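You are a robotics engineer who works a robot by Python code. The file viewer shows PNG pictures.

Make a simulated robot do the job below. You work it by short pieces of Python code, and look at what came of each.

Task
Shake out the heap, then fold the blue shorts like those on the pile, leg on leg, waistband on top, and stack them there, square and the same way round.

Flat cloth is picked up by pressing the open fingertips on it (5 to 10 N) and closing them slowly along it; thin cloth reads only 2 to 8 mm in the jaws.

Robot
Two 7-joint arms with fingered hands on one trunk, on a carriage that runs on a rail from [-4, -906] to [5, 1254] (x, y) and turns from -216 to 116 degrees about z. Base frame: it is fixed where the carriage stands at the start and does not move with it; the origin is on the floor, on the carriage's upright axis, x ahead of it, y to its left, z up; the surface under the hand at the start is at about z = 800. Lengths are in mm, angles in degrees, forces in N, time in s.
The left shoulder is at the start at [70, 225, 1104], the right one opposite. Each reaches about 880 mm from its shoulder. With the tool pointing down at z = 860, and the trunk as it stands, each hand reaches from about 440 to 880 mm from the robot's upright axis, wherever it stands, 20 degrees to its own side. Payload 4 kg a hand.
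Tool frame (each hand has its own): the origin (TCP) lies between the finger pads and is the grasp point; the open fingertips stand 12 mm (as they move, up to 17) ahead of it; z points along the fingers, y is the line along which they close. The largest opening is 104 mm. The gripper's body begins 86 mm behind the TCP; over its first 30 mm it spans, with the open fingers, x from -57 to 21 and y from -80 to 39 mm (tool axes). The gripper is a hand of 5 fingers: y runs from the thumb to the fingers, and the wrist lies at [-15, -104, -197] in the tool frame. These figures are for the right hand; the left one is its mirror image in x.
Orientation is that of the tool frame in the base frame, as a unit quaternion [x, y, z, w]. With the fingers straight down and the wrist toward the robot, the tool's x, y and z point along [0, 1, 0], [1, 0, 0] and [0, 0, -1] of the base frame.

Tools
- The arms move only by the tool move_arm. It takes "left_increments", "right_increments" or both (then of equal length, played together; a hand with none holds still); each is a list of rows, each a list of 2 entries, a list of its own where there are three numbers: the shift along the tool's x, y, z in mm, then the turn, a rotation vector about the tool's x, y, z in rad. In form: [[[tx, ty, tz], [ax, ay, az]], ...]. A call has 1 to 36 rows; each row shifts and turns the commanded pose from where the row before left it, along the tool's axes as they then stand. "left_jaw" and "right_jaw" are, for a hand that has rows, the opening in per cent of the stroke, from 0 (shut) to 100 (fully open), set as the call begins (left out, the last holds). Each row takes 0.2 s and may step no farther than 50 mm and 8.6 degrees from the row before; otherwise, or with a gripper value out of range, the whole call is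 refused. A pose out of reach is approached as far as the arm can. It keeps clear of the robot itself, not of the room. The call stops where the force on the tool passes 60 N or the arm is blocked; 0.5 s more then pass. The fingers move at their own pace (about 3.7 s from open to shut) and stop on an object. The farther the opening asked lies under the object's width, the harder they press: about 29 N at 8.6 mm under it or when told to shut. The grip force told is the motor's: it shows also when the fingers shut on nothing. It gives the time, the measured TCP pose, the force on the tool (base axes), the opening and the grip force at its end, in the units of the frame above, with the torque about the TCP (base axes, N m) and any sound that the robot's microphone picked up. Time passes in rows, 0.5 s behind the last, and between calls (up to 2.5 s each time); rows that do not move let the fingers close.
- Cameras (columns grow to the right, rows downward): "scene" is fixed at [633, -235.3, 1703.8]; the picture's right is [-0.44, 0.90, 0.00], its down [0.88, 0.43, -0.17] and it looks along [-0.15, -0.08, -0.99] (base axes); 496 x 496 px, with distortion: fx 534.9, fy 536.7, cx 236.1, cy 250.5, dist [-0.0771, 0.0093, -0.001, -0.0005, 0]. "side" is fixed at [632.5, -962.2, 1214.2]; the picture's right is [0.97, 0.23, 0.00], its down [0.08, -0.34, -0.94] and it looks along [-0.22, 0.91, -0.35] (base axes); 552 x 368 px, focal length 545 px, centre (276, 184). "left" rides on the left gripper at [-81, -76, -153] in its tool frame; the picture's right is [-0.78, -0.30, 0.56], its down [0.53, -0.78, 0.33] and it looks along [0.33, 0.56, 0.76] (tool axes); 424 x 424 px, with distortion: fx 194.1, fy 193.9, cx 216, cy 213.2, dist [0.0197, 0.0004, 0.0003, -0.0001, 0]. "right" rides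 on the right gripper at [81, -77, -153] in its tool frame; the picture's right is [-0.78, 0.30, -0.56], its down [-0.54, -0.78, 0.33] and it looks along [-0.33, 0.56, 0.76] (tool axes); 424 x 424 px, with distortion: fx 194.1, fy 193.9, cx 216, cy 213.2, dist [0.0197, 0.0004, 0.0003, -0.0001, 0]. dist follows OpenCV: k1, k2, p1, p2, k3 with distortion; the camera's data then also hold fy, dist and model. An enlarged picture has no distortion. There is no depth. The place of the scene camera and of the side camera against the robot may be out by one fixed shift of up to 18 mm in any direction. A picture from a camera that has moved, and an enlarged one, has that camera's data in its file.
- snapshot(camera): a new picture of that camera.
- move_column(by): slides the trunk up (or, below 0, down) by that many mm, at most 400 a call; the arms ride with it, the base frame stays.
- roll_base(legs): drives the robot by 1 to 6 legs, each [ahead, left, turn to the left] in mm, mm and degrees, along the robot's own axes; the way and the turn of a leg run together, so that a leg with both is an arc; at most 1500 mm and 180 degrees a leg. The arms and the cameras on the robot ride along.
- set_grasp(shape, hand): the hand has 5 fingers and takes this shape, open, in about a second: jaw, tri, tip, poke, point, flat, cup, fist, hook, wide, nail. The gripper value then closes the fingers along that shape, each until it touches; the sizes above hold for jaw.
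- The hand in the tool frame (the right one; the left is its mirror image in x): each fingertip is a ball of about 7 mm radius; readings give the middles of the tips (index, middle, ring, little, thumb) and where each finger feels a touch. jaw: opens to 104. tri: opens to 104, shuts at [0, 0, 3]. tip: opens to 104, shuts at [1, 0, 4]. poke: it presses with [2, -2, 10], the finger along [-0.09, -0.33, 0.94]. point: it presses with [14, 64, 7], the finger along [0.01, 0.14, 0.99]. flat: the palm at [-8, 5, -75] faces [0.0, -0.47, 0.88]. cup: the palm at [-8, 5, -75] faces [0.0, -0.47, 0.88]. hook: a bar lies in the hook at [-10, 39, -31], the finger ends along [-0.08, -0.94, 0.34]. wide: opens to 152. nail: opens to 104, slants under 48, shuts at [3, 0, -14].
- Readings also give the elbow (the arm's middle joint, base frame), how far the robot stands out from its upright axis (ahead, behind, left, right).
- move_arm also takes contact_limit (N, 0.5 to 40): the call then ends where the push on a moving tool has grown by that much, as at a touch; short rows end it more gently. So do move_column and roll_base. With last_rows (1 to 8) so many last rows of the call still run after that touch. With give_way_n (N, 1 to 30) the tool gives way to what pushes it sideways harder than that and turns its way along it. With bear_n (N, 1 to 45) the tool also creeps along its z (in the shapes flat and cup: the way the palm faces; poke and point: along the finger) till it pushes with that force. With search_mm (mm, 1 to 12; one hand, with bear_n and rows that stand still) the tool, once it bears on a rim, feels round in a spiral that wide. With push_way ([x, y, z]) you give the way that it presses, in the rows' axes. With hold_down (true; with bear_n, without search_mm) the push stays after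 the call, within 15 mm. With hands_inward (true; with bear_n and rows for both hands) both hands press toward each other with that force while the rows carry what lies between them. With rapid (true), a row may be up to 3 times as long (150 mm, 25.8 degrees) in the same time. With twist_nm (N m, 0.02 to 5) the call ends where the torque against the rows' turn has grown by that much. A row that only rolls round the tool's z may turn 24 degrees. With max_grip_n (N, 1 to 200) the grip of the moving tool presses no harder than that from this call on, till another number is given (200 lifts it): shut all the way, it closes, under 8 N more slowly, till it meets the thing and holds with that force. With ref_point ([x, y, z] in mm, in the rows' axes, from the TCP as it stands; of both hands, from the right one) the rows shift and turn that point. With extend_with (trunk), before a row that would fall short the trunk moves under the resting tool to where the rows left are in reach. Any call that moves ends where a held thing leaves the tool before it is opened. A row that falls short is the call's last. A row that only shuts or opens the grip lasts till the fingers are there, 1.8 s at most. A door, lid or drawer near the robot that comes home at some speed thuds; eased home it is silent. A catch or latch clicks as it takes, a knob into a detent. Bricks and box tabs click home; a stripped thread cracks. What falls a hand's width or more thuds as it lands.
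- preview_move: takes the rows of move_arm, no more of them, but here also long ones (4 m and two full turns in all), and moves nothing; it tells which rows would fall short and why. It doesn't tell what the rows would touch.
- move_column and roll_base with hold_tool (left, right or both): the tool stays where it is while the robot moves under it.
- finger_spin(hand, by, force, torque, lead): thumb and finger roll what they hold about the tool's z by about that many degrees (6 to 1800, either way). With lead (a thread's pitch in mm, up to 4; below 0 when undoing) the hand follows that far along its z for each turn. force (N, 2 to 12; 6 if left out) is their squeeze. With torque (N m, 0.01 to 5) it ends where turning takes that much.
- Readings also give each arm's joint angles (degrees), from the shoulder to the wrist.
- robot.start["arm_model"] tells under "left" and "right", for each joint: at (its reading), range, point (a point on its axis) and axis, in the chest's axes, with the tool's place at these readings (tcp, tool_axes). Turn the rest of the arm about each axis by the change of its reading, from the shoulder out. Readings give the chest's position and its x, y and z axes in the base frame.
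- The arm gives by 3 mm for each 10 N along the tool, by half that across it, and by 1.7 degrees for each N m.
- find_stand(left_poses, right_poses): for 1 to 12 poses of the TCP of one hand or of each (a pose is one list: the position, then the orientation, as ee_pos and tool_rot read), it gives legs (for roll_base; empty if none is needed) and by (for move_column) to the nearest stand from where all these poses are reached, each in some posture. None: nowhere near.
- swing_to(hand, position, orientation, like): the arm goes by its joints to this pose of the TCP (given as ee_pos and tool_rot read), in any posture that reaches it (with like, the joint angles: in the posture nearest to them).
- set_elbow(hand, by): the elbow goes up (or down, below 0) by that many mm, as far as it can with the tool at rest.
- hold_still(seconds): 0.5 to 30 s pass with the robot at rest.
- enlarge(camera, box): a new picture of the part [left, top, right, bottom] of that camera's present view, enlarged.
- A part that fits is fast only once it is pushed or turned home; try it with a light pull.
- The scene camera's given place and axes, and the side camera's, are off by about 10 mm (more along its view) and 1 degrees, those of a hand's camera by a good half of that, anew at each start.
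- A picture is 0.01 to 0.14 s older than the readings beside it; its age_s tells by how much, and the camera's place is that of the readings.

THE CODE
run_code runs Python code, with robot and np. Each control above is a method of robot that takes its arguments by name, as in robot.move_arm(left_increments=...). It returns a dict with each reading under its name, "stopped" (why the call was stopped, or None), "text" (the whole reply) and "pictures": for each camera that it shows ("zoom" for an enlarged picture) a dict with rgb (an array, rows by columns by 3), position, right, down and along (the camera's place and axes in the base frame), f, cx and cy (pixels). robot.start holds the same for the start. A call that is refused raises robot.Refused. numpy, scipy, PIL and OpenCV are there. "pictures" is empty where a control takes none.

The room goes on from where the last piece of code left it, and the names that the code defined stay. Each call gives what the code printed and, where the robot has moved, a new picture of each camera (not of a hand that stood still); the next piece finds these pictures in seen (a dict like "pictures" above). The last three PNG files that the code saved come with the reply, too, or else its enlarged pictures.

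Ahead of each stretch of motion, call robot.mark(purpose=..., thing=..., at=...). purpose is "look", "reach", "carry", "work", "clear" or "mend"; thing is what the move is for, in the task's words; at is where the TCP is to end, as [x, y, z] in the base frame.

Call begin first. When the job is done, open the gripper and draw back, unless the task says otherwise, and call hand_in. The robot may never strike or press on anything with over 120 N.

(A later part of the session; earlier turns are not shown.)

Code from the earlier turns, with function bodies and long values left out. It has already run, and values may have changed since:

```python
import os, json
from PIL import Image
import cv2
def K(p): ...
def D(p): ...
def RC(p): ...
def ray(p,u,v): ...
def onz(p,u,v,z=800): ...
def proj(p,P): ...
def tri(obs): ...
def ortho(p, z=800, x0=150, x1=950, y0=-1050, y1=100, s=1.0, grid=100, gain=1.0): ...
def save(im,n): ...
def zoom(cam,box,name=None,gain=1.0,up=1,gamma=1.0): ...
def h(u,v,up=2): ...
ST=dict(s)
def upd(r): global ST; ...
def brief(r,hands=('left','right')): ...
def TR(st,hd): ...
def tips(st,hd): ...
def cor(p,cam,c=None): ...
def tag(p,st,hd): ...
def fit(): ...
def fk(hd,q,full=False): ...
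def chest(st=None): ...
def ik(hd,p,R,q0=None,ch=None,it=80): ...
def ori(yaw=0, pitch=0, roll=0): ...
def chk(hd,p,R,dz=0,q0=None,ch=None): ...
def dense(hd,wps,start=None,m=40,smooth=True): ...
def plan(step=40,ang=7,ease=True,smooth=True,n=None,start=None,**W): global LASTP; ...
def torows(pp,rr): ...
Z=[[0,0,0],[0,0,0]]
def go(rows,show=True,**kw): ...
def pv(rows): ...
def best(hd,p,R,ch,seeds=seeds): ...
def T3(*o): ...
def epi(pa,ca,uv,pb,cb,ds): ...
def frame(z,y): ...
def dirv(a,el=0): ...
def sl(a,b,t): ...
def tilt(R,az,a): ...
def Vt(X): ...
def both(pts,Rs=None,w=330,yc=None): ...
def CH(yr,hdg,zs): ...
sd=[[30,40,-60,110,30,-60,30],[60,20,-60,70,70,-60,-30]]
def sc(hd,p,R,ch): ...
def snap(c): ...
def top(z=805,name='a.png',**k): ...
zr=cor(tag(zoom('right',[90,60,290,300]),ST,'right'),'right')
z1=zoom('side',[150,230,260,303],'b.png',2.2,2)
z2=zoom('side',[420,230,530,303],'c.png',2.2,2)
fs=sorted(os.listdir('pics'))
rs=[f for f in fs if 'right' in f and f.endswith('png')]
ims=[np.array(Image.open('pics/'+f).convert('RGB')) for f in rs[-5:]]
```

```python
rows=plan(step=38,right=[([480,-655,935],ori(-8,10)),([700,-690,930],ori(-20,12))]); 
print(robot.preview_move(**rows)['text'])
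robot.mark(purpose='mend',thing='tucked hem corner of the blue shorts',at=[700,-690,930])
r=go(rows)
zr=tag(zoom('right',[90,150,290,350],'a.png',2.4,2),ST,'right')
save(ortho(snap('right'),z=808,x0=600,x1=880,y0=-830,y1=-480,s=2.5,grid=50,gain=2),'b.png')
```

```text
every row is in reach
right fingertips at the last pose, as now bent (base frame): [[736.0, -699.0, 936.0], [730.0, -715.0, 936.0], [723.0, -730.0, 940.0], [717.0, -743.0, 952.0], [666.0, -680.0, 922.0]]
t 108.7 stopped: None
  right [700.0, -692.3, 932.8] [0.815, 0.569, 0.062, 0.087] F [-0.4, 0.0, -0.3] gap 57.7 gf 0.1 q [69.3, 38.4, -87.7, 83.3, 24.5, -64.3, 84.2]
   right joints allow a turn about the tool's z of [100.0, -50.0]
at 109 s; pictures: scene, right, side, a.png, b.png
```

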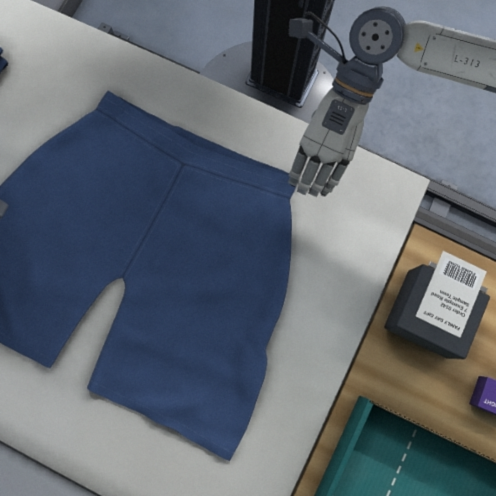

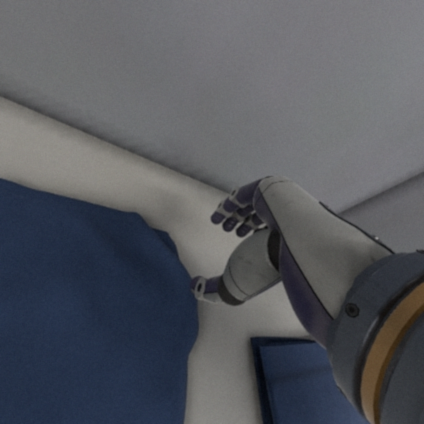

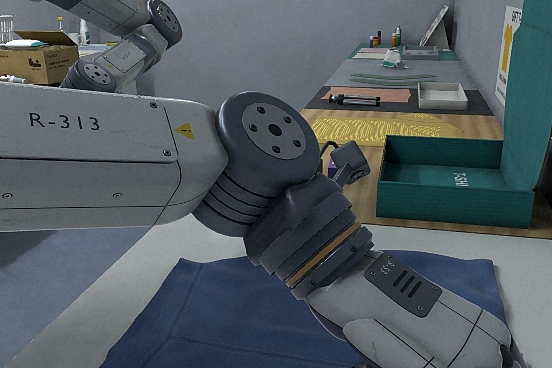

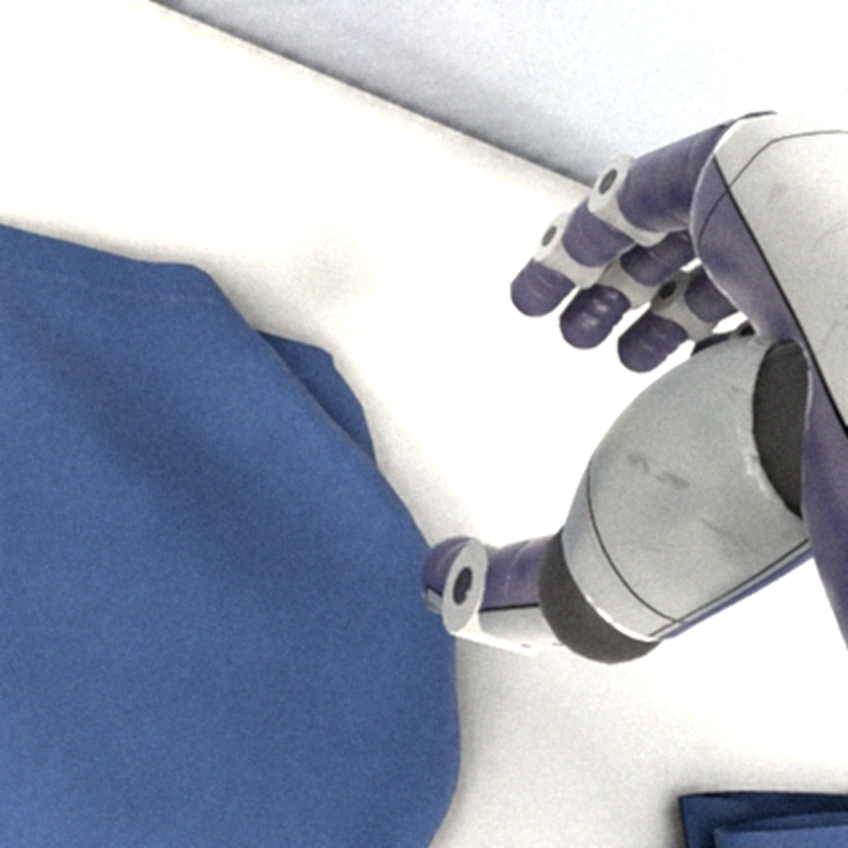

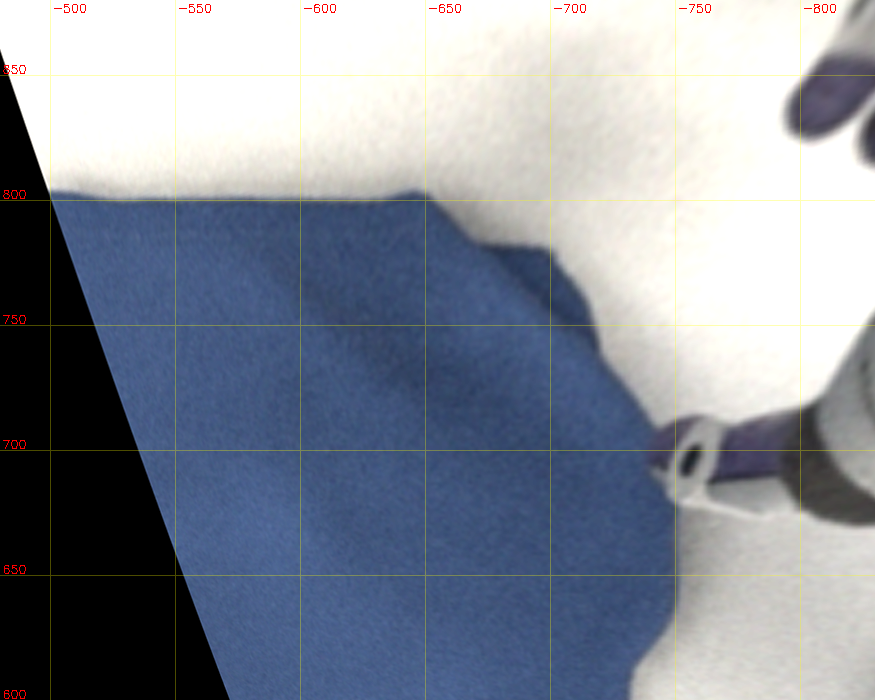

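```python
Rt=ori(-20,24); th=np.array(ST['right_fingertips'][4])
def tcp_for(tip,R,off): return np.array(tip,float)-R.apply(off)
p1=tcp_for([769,-696,880],Rt,th); print(p1)
rows=plan(step=36,right=[((TR(ST,'right')[0]+p1)/2+[0,0,0],ori(-20,18)),(p1,Rt)],left=[([450,-215,960],ori(-10,8)),([600,-170,1020],tilt(ori(-35),0,15))])
print(robot.preview_move(**rows)['text'])
robot.mark(purpose='mend',thing='tucked hem corner of the blue shorts',at=list(p1-[0,0,70]))
r=go(rows)
r=upd(robot.move_column(by=-45)); brief(r)
print(tips(ST,'right').round())
zr=tag(zoom('right',[120,200,260,340],'a.png',2.4,2),ST,'right')
save(ortho(snap('right'),z=808,x0=650,x1=880,y0=-830,y1=-580,s=3.5,grid=25,gain=2),'b.png')
```

```text
[ 799.5403378  -707.64786279  898.05394859]
every row is in reach
left fingertips at the last pose, as now bent (base frame): [[627.0, -195.0, 1024.0], [636.0, -181.0, 1026.0], [644.0, -168.0, 1032.0], [651.0, -156.0, 1047.0], [572.0, -149.0, 1010.0]]
right fingertips at the last pose, as now bent (base frame): [[834.0, -714.0, 909.0], [828.0, -730.0, 909.0], [820.0, -745.0, 913.0], [813.0, -757.0, 924.0], [769.0, -696.0, 880.0]]
t 111.2 stopped: None
  right [799.3, -707.3, 898.4] [0.802, 0.56, 0.119, 0.172] F [-0.6, -0.1, -0.2] gap 57.7 gf 0.0 q [66.3, 24.5, -88.6, 52.9, 9.2, -46.8, 90.3]
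  left [600.8, -169.5, 1020.4] [0.879, 0.459, 0.117, 0.058] F [-0.6, -0.2, 0.4] gap 57.3 gf 0.0 q [72.7, 66.7, -82.8, 104.6, 66.2, -35.1, 8.3]
   left joints allow a turn about the tool's z of [170.0, -160.0]
   right joints allow a turn about the tool's z of [50.0, -60.0]
t 112.4 stopped: None
  left [600.7, -170.3, 975.4] [0.879, 0.459, 0.117, 0.058] F [-0.2, 0.0, 0.4] gap 57.3 gf 0.0 q [74.0, 66.7, -84.2, 104.7, 66.0, -34.7, 9.0]
  right [799.0, -707.8, 853.4] [0.802, 0.56, 0.119, 0.172] F [-0.1, 0.0, -0.4] gap 57.7 gf 0.0 q [66.7, 24.7, -89.3, 53.1, 9.5, -46.8, 90.7]
[[ 834. -714.  864.]
 [ 828. -730.  865.]
 [ 820. -745.  869.]
 [ 812. -757.  880.]
 [ 769. -696.  835.]]
at 112 s; pictures: scene, right, left, side, a.png, b.png
```

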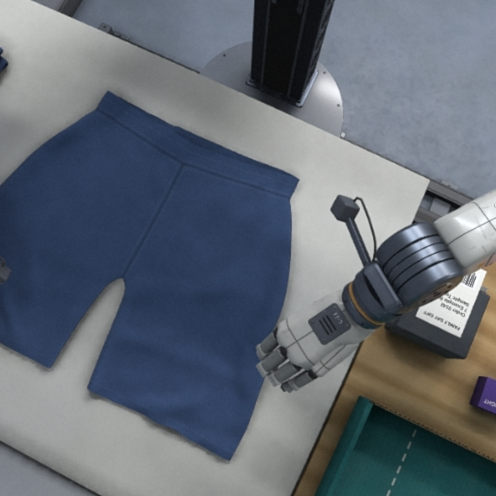

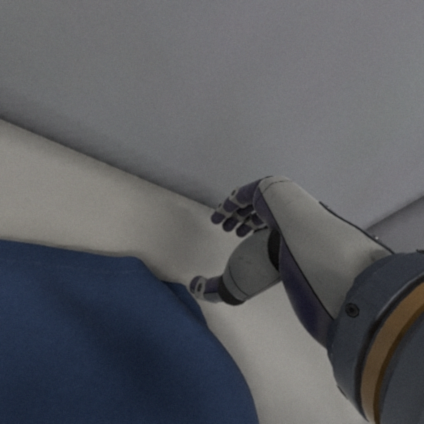

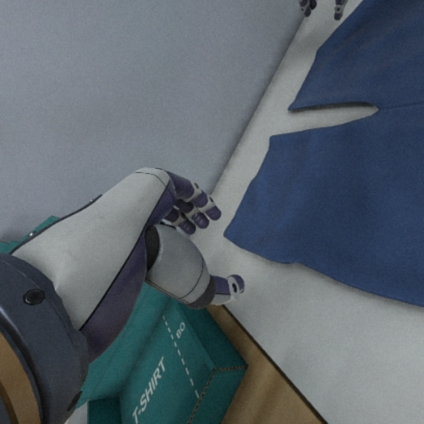

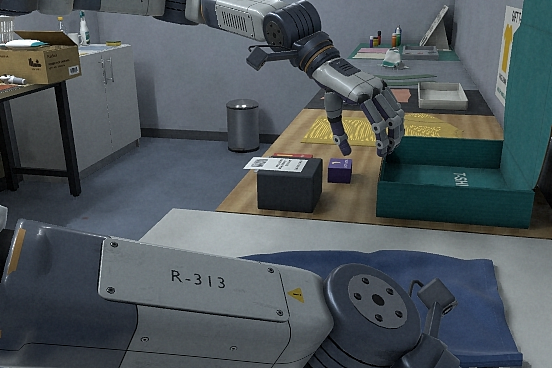

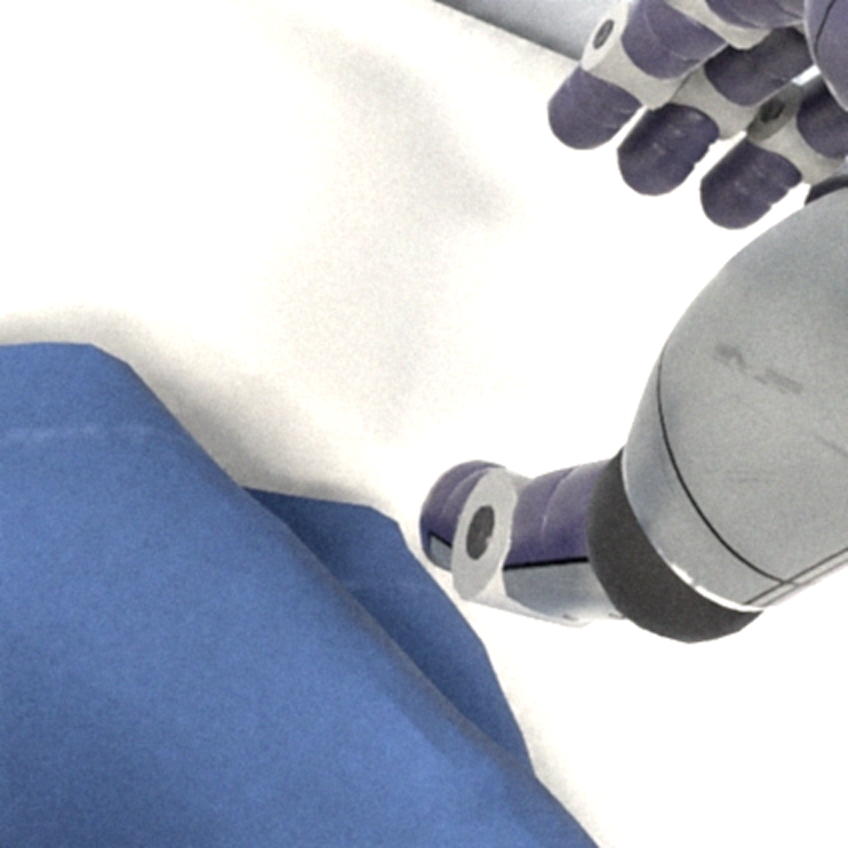

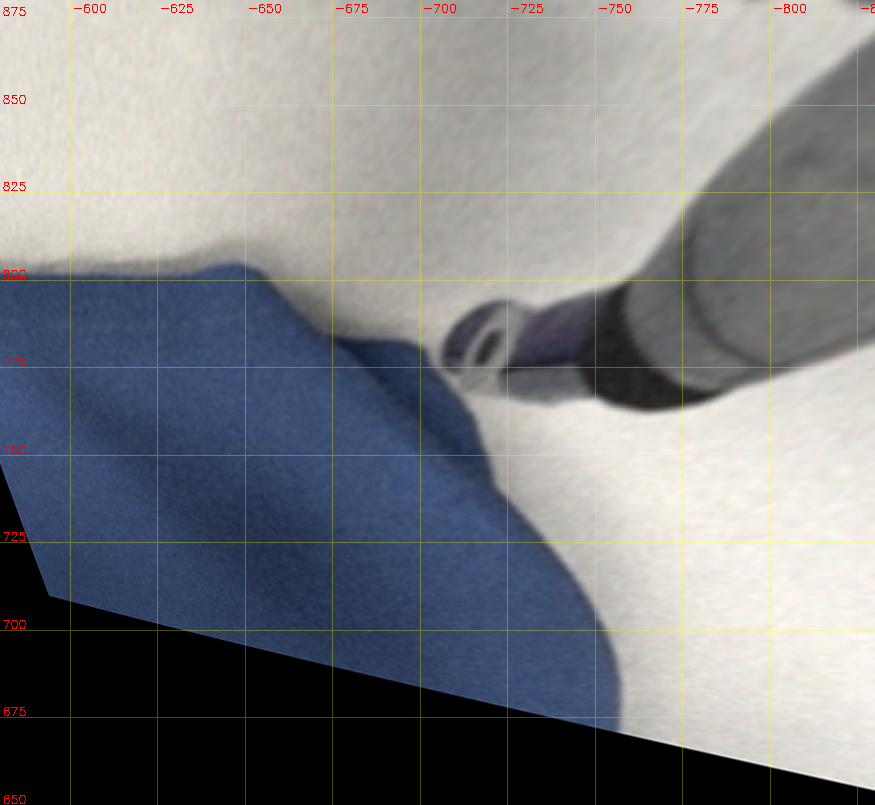

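```python
p2=tcp_for([771,-695,803],Rt,th)
rows=plan(step=4,ease=False,right=[(p2,Rt)])
robot.mark(purpose='mend',thing='tucked hem corner of the blue shorts',at=list(p2+[20,-58,5]))
r=go(rows,contact_limit=4)
print(tips(ST,'right').round(1)); print([(k,v) for k,v in r.items() if 'touch' in k])
zr=tag(zoom('right',[120,200,260,340],'a.png',2.4,2),ST,'right')
```

```text
t 114.7 stopped: stopped in row 9 (right hand): the force on the tool changed by as much as was asked; the commanded pose now lies on the row's line, as far along as the tool got
  right [800.6, -706.6, 828.9] [0.802, 0.56, 0.118, 0.171] F [-0.2, -0.1, 0.1] gap 57.3 gf 0.0 q [64.5, 22.0, -88.7, 47.8, 7.2, -43.9, 92.1]
   right joints allow a turn about the tool's z of [40.0, -70.0]
   stopped in row 9 (right hand) the force on the tool changed by as much as was asked; the commanded pose now lies on the row's line, as far along as the tool got
[[ 835.8 -712.6  839.5]
 [ 829.6 -729.2  840.1]
 [ 821.2 -743.7  844. ]
 [ 813.9 -756.3  855.5]
 [ 770.5 -696.   811.3]]
[]
at 115 s; pictures: scene, right, side, a.png
```

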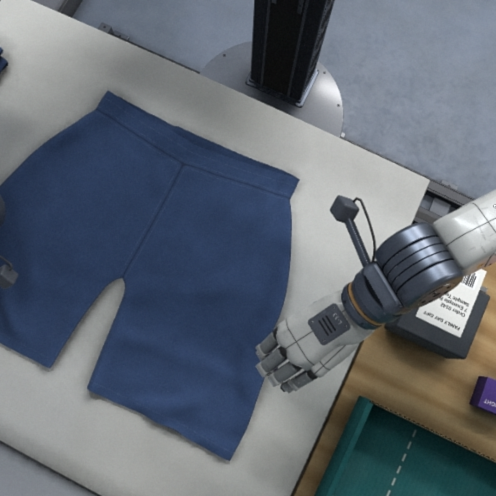

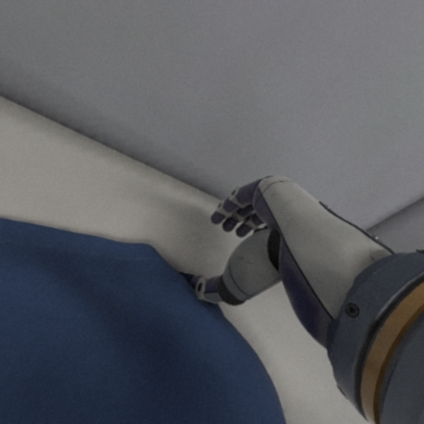

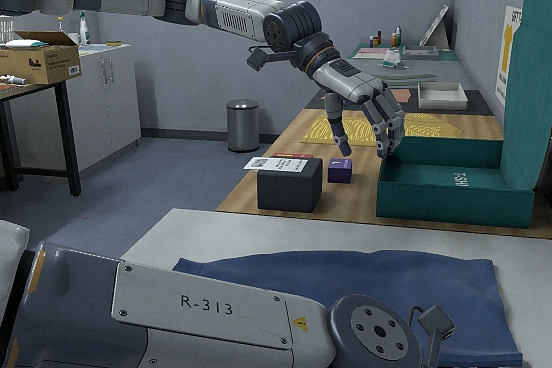

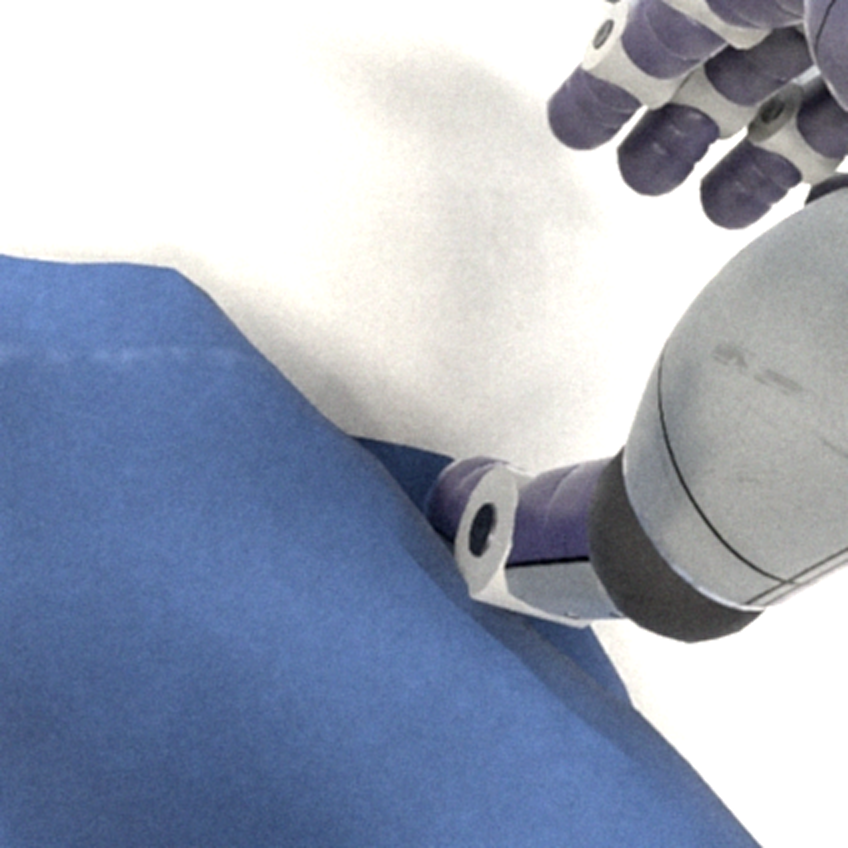

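```python
p,R=TR(ST,'right')
rows=plan(step=7,right=[(p+[14,-30,0],R),(p+[19,-60,0],R)])
rows['right_increments']=[Z]*3+rows['right_increments']
r=go(rows,bear_n=4,push_way=R.inv().apply([0,0,-1]).round(3).tolist())
print(tips(ST,'right').round(1)); print(r['text'][:200])
zr=tag(zoom('right',[60,200,280,420],'a.png',2.4,2),ST,'right')
save(ortho(snap('right'),z=806,x0=650,x1=880,y0=-830,y1=-580,s=3.5,grid=25,gain=2),'b.png')
```

```text
t 117.9 stopped: None
  right [819.6, -764.7, 828.3] [0.802, 0.56, 0.119, 0.167] F [-1.1, 1.7, 3.8] gap 57.3 gf 0.1 q [64.7, 21.9, -86.8, 36.4, 10.5, -32.9, 86.7]
   right joints allow a turn about the tool's z of [30.0, -30.0]
[[ 854.9 -770.7  838.7]
 [ 848.6 -787.3  839.3]
 [ 840.3 -801.8  843.1]
 [ 833.  -814.5  854.5]
 [ 788.5 -753.6  811. ]]
time: 117.9
left_ee_pos: [600.2, -169.7, 975.1]
left_tool_rot: [0.879, 0.459, 0.117, 0.058]
left_force: [-0.1, 0.2, 0.2]
left_torque: [-0.02, 0.01, 0.0]
left_finger_gap: 57.3
left_gripper_force: 0.0
l
at 118 s; pictures: scene, right, side, a.png, b.png
```

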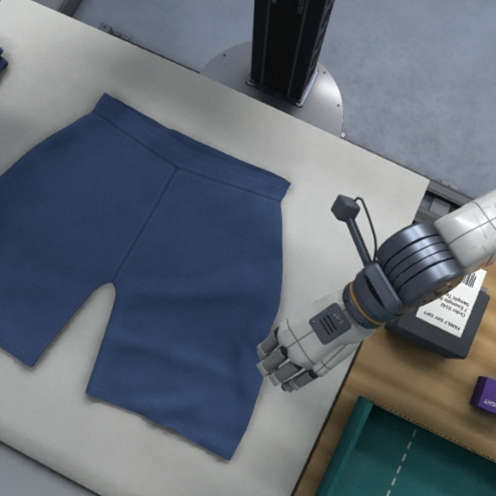

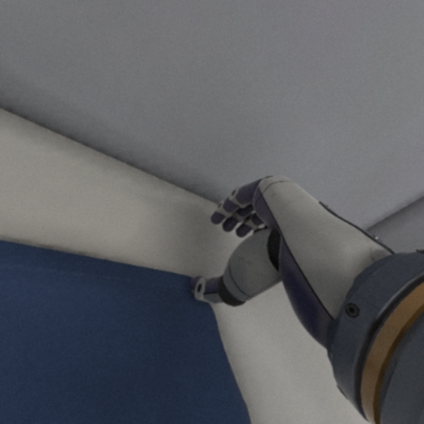

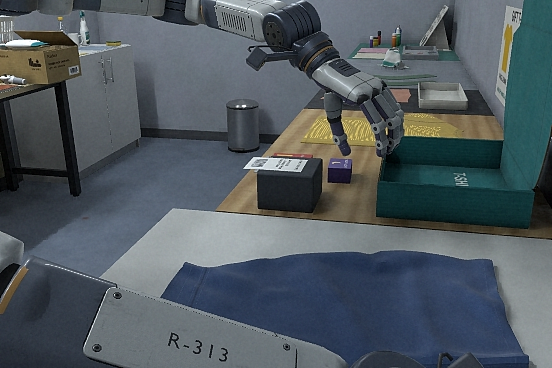

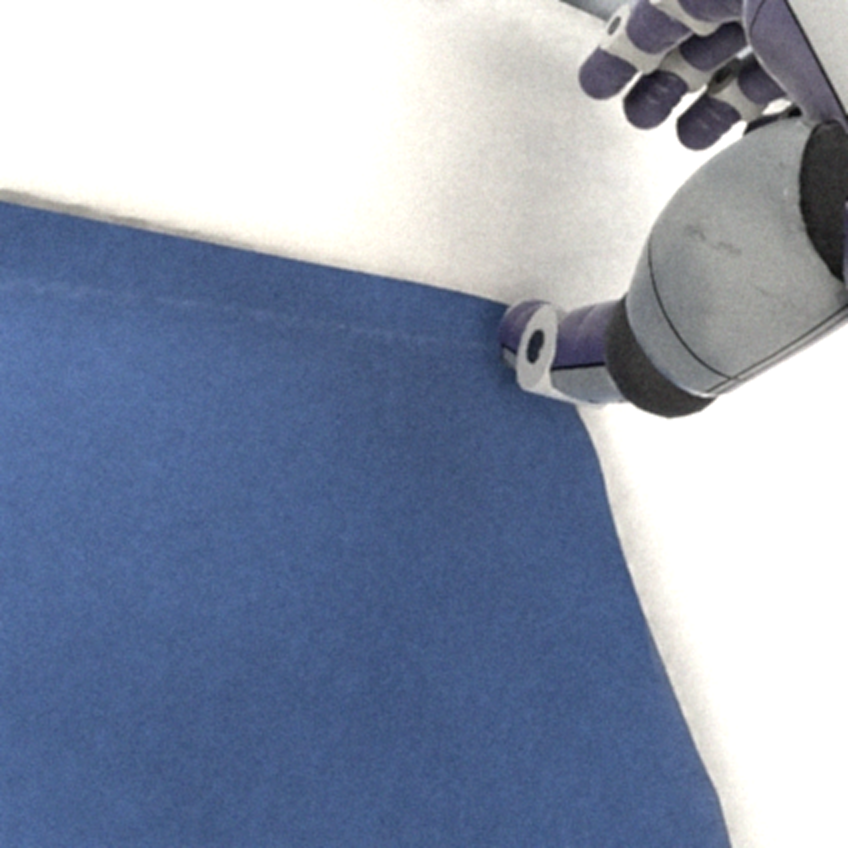

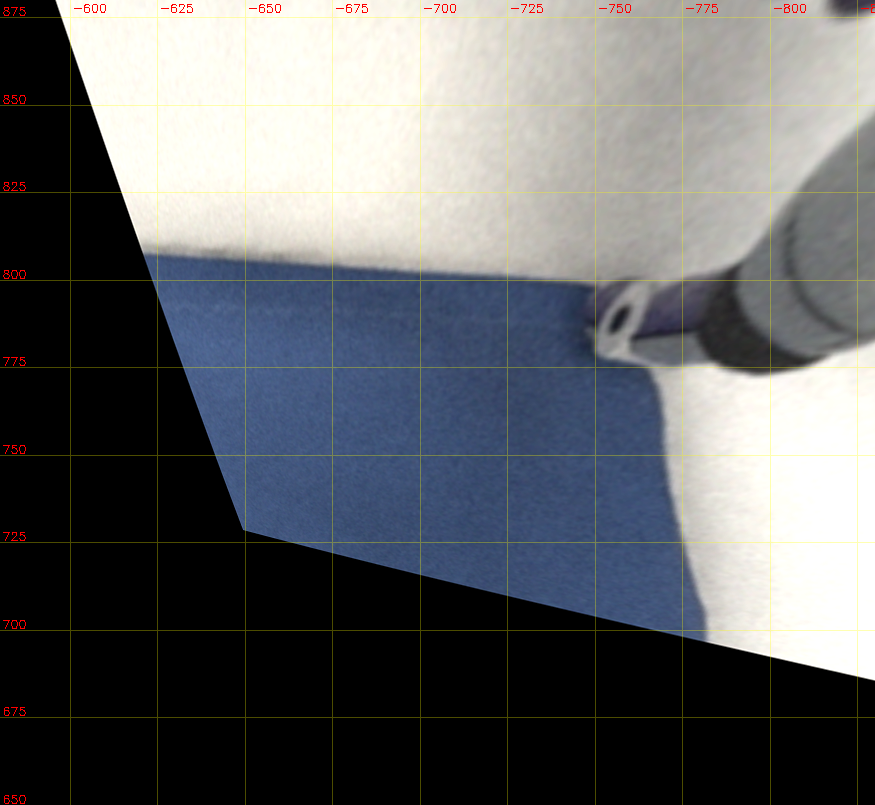

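```python
p,R=TR(ST,'right')
rows=plan(step=35,right=[(p+[-4,0,40],R),([660,-720,960],ori(0,8))])
robot.mark(purpose='clear',thing='blue shorts',at=[660,-720,960])
r=go(rows)
pr_=snap('right'); save(ortho(pr_,z=806,x0=500,x1=880,y0=-850,y1=-450,s=2.4,grid=25,gain=2),'b.png')
ps=top()
```

```text
t 120.0 stopped: None
  right [659.6, -721.4, 956.6] [0.704, 0.706, 0.049, 0.052] F [0.0, 0.1, -0.5] gap 57.3 gf 0.1 q [78.4, 53.9, -89.6, 96.0, 44.4, -52.1, 58.5]
   right joints allow a turn about the tool's z of [160.0, -140.0]
at 120 s; pictures: scene, right, side, b.png, a.png
```

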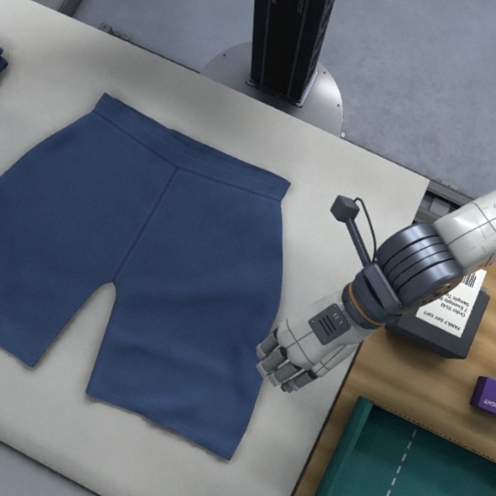

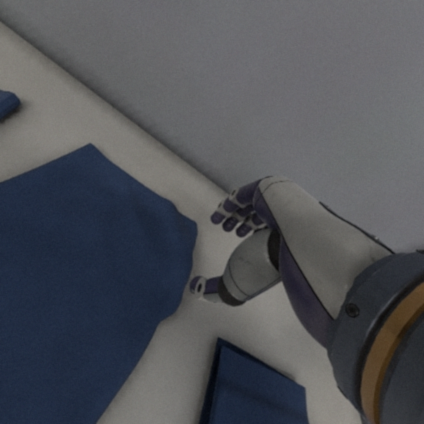

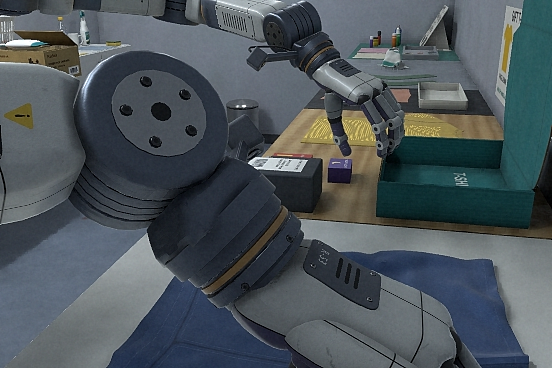

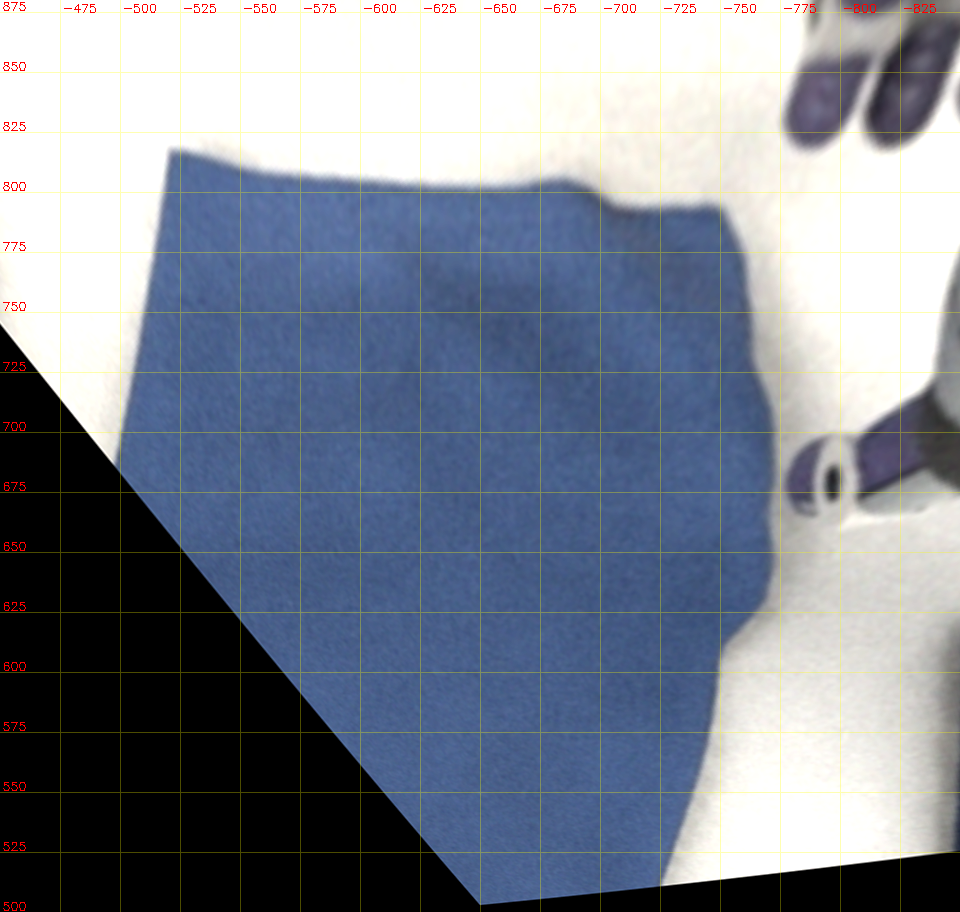

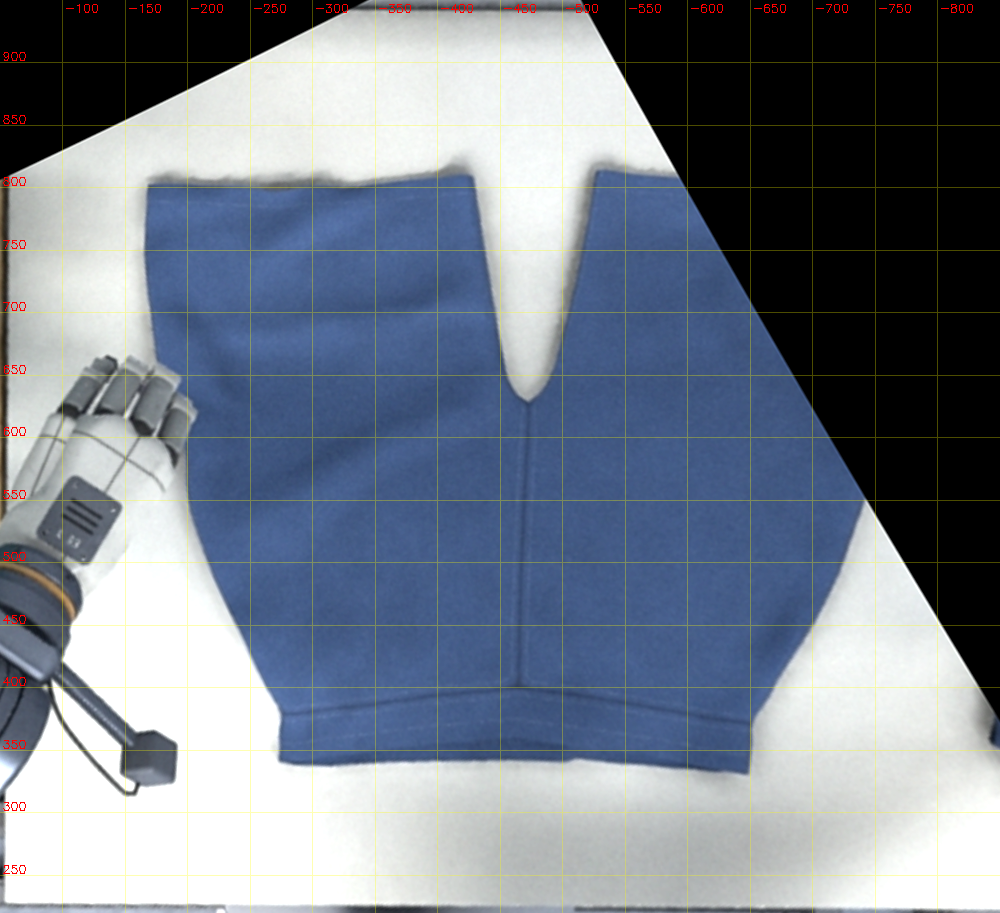

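```python
zr=tag(zoom('right',[70,130,250,340],'a.png',3.2,2),ST,'right')
zl=tag(zoom('left',[280,0,424,144],'b.png',2.4,2),ST,'left')
```

```text
at 120 s; pictures: a.png, b.png
```

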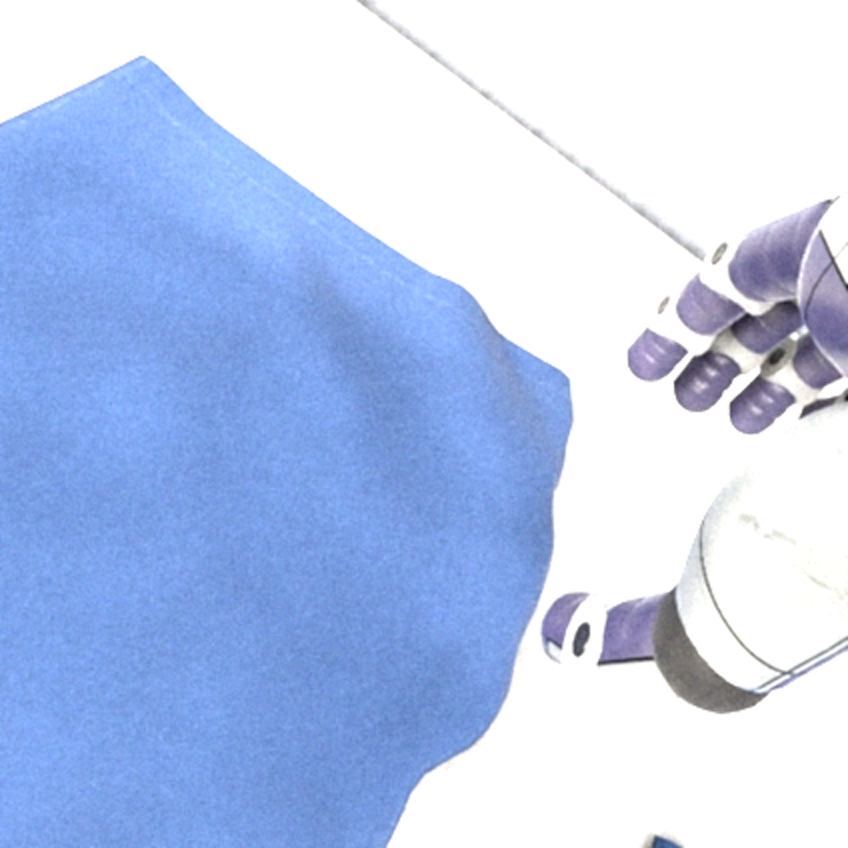

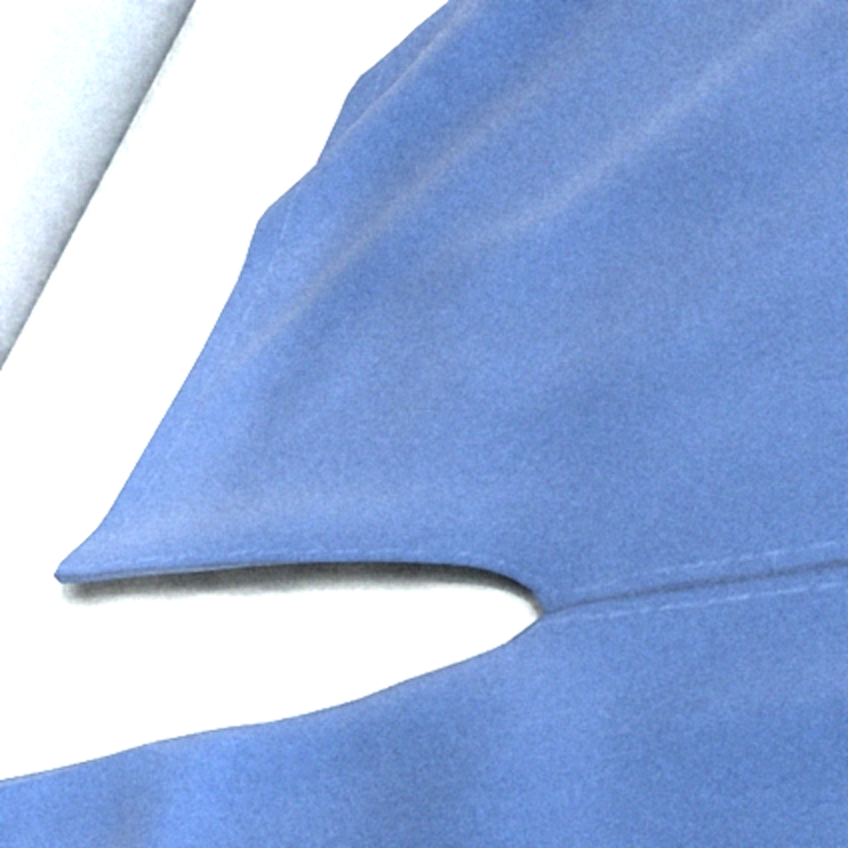

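```python
res=[]
for zs in (1180,1230):
  for hdg in (-10,-18,-26):
    for yr in (-420,-470,-520):
        ch=CH(yr,hdg,zs)
        a=[sc('right',[358,-285,812],ori(88),ch),sc('right',[352,-640,825],ori(88),ch),sc('right',[355,-465,960],ori(88),ch),
           sc('left',[775,-180,812],tilt(ori(-90),0,25),ch),sc('left',[765,-765,830],tilt(tilt(ori(-90),0,25),-90,25),ch),sc('left',[770,-480,1030],tilt(ori(-90),0,25),ch)]
        print(zs,hdg,yr,np.round(a))
```

```text
1180 -10 -420 [ 26.  27.  20.  35. -92.  38.]
1180 -10 -470 [ 18.  25.  24.  25. -84.  45.]
1180 -10 -520 [ 10.  25.  28. -10. -44.  47.]
1180 -18 -420 [ 18.  33.  27.  47. -83.  49.]
1180 -18 -470 [ 10.  32.  30.  40. -32.  48.]
1180 -18 -520 [ 2. 31. 29. 27. 15. 47.]
1180 -26 -420 [ 10.  40.  34.  55. -20.  49.]
1180 -26 -470 [ 2. 38. 29. 48. 26. 48.]
1180 -26 -520 [-97.  38.  21.  37.  40.  48.]
1230 -10 -420 [  26.   32.   22.   21. -110.   38.]
1230 -10 -470 [  18.   30.   25.   -7. -122.   45.]
1230 -10 -520 [ 10.  30.  29. -27. -74.  51.]
1230 -18 -420 [  18.   38.   28.   38. -124.   53.]
1230 -18 -470 [ 10.  37.  31.  29. -72.  53.]
1230 -18 -520 [  2.  36.  30.  -6. -31.  52.]
1230 -26 -420 [ 10.  45.  35.  48. -66.  54.]
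1230 -26 -470 [  2.  43.  29.  39. -29.  54.]
1230 -26 -520 [-98.  43.  22.  25.  28.  53.]
at 120 s; pictures: none, as the robot has not moved
```

```python
robot.mark(purpose='reach',thing='left waist and hem corners of the blue shorts',at=[360,-280,815])
r=upd(robot.roll_base(legs=[[0,105,0],[0,0,-28]])); brief(r); print(r['robot x, y, heading'],r['chest position'],r['left_elbow'],r['right_elbow'])
```

```text
t 122.7 stopped: None
  left [662.4, -382.4, 974.5] [0.964, 0.232, 0.099, 0.085] F [0.0, 0.2, 0.2] gap 57.3 gf 0.1 q [73.9, 66.7, -84.2, 104.7, 65.9, -34.7, 9.0]
  right [454.2, -896.5, 957.3] [0.855, 0.514, 0.036, 0.063] F [0.2, 0.1, -0.1] gap 57.3 gf 0.0 q [78.4, 54.0, -89.6, 95.9, 44.5, -52.0, 58.4]
[-3.9, -346.3, -27.8] [-1.1, -345.0, 1228.7] [438.0, 21.0, 1188.0] [20.0, -909.0, 1185.0]
at 123 s; pictures: scene, right, left, side
```

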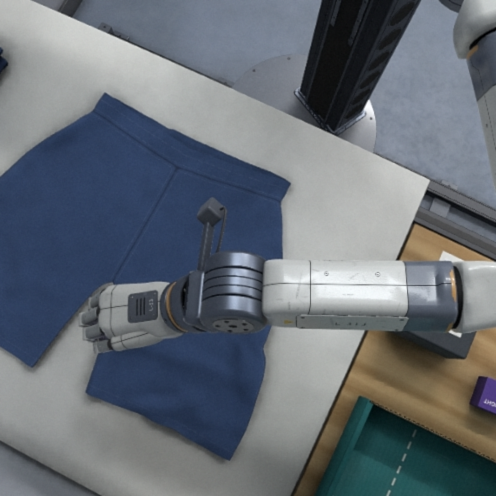

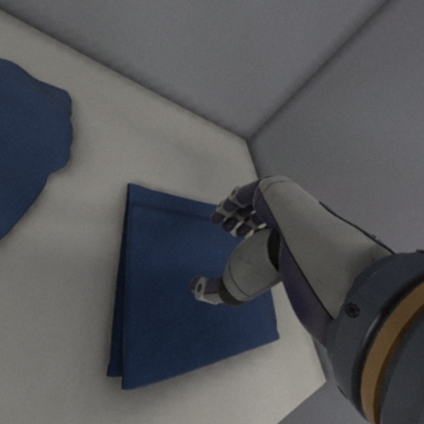

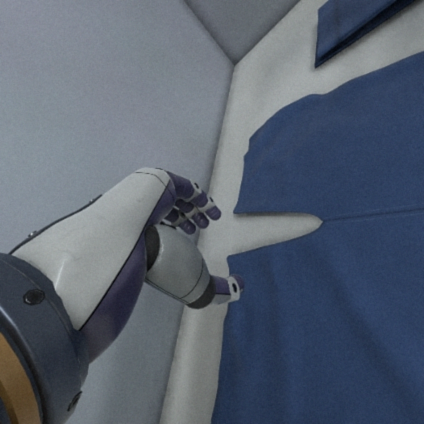

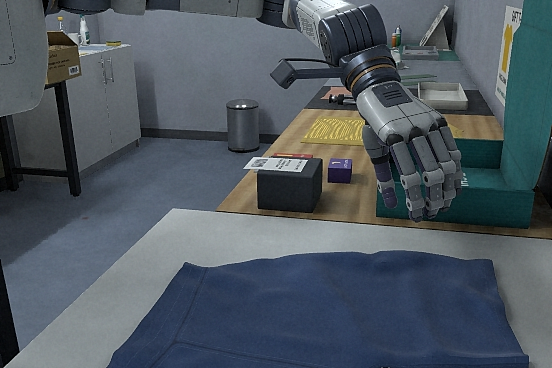

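```python
RRg=ori(90,-1.5); RLg=tilt(ori(-90,3.2),0,10)
pRg=np.array([362,-271,813.5]); pLg=np.array([772,-165,812.5])
pL,RL=TR(ST,'left'); pR,RR=TR(ST,'right')
rows=plan(step=42,ang=7.5,right=[([430,-620,935],sl(RR,RRg,0.55)),([375,-340,880],sl(RR,RRg,0.95)),(pRg+[0,0,28],RRg)],
 left=[([715,-280,950],sl(RL,RLg,0.5)),([765,-180,885],sl(RL,RLg,0.92)),(pLg+[0,0,28],RLg)])
t=robot.preview_move(**rows)['text']; print(t)
if t.startswith('every row'):
    r=go(rows)
    print(tips(ST,'left').round(1),tips(ST,'right').round(1))
    za_=tag(zoom('right',[120,150,300,330],'a.png',2.4,2),ST,'right'); zb_=tag(zoom('left',[140,150,320,330],'b.png',2.2,2),ST,'left')
```

```text
every row is in reach
left fingertips at the last pose, as now bent (base frame): [[766.0, -201.0, 839.0], [783.0, -201.0, 841.0], [798.0, -201.0, 848.0], [811.0, -202.0, 864.0], [773.0, -128.0, 837.0]]
right fingertips at the last pose, as now bent (base frame): [[356.0, -236.0, 837.0], [373.0, -236.0, 837.0], [390.0, -235.0, 841.0], [404.0, -233.0, 853.0], [362.0, -309.0, 840.0]]
t 127.4 stopped: None
  right [361.8, -272.0, 842.0] [0.002, 1.0, -0.013, -0.001] F [0.2, -0.1, -0.2] gap 57.3 gf 0.1 q [64.6, -7.2, -98.6, 87.4, 79.6, -51.3, -25.7]
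  left [771.6, -165.5, 840.9] [0.996, -0.002, 0.089, 0.027] F [-0.2, -0.1, 0.3] gap 57.3 gf 0.1 q [59.6, 57.2, -73.4, 40.9, 130.3, -62.3, -101.8]
   left joints allow a turn about the tool's z of [20.0, -40.0]
   right joints allow a turn about the tool's z of [90.0, -40.0]
[[ 765.4 -201.7  838.7]
 [ 782.9 -201.8  840.6]
 [ 798.2 -200.8  847.5]
 [ 810.6 -201.6  863.1]
 [ 772.2 -129.1  836.2]] [[ 355.4 -235.7  836.5]
 [ 373.1 -235.7  837. ]
 [ 389.6 -236.6  841.7]
 [ 404.1 -234.1  853.1]
 [ 361.9 -309.3  840.4]]
at 127 s; pictures: scene, right, left, side, a.png, b.png
```

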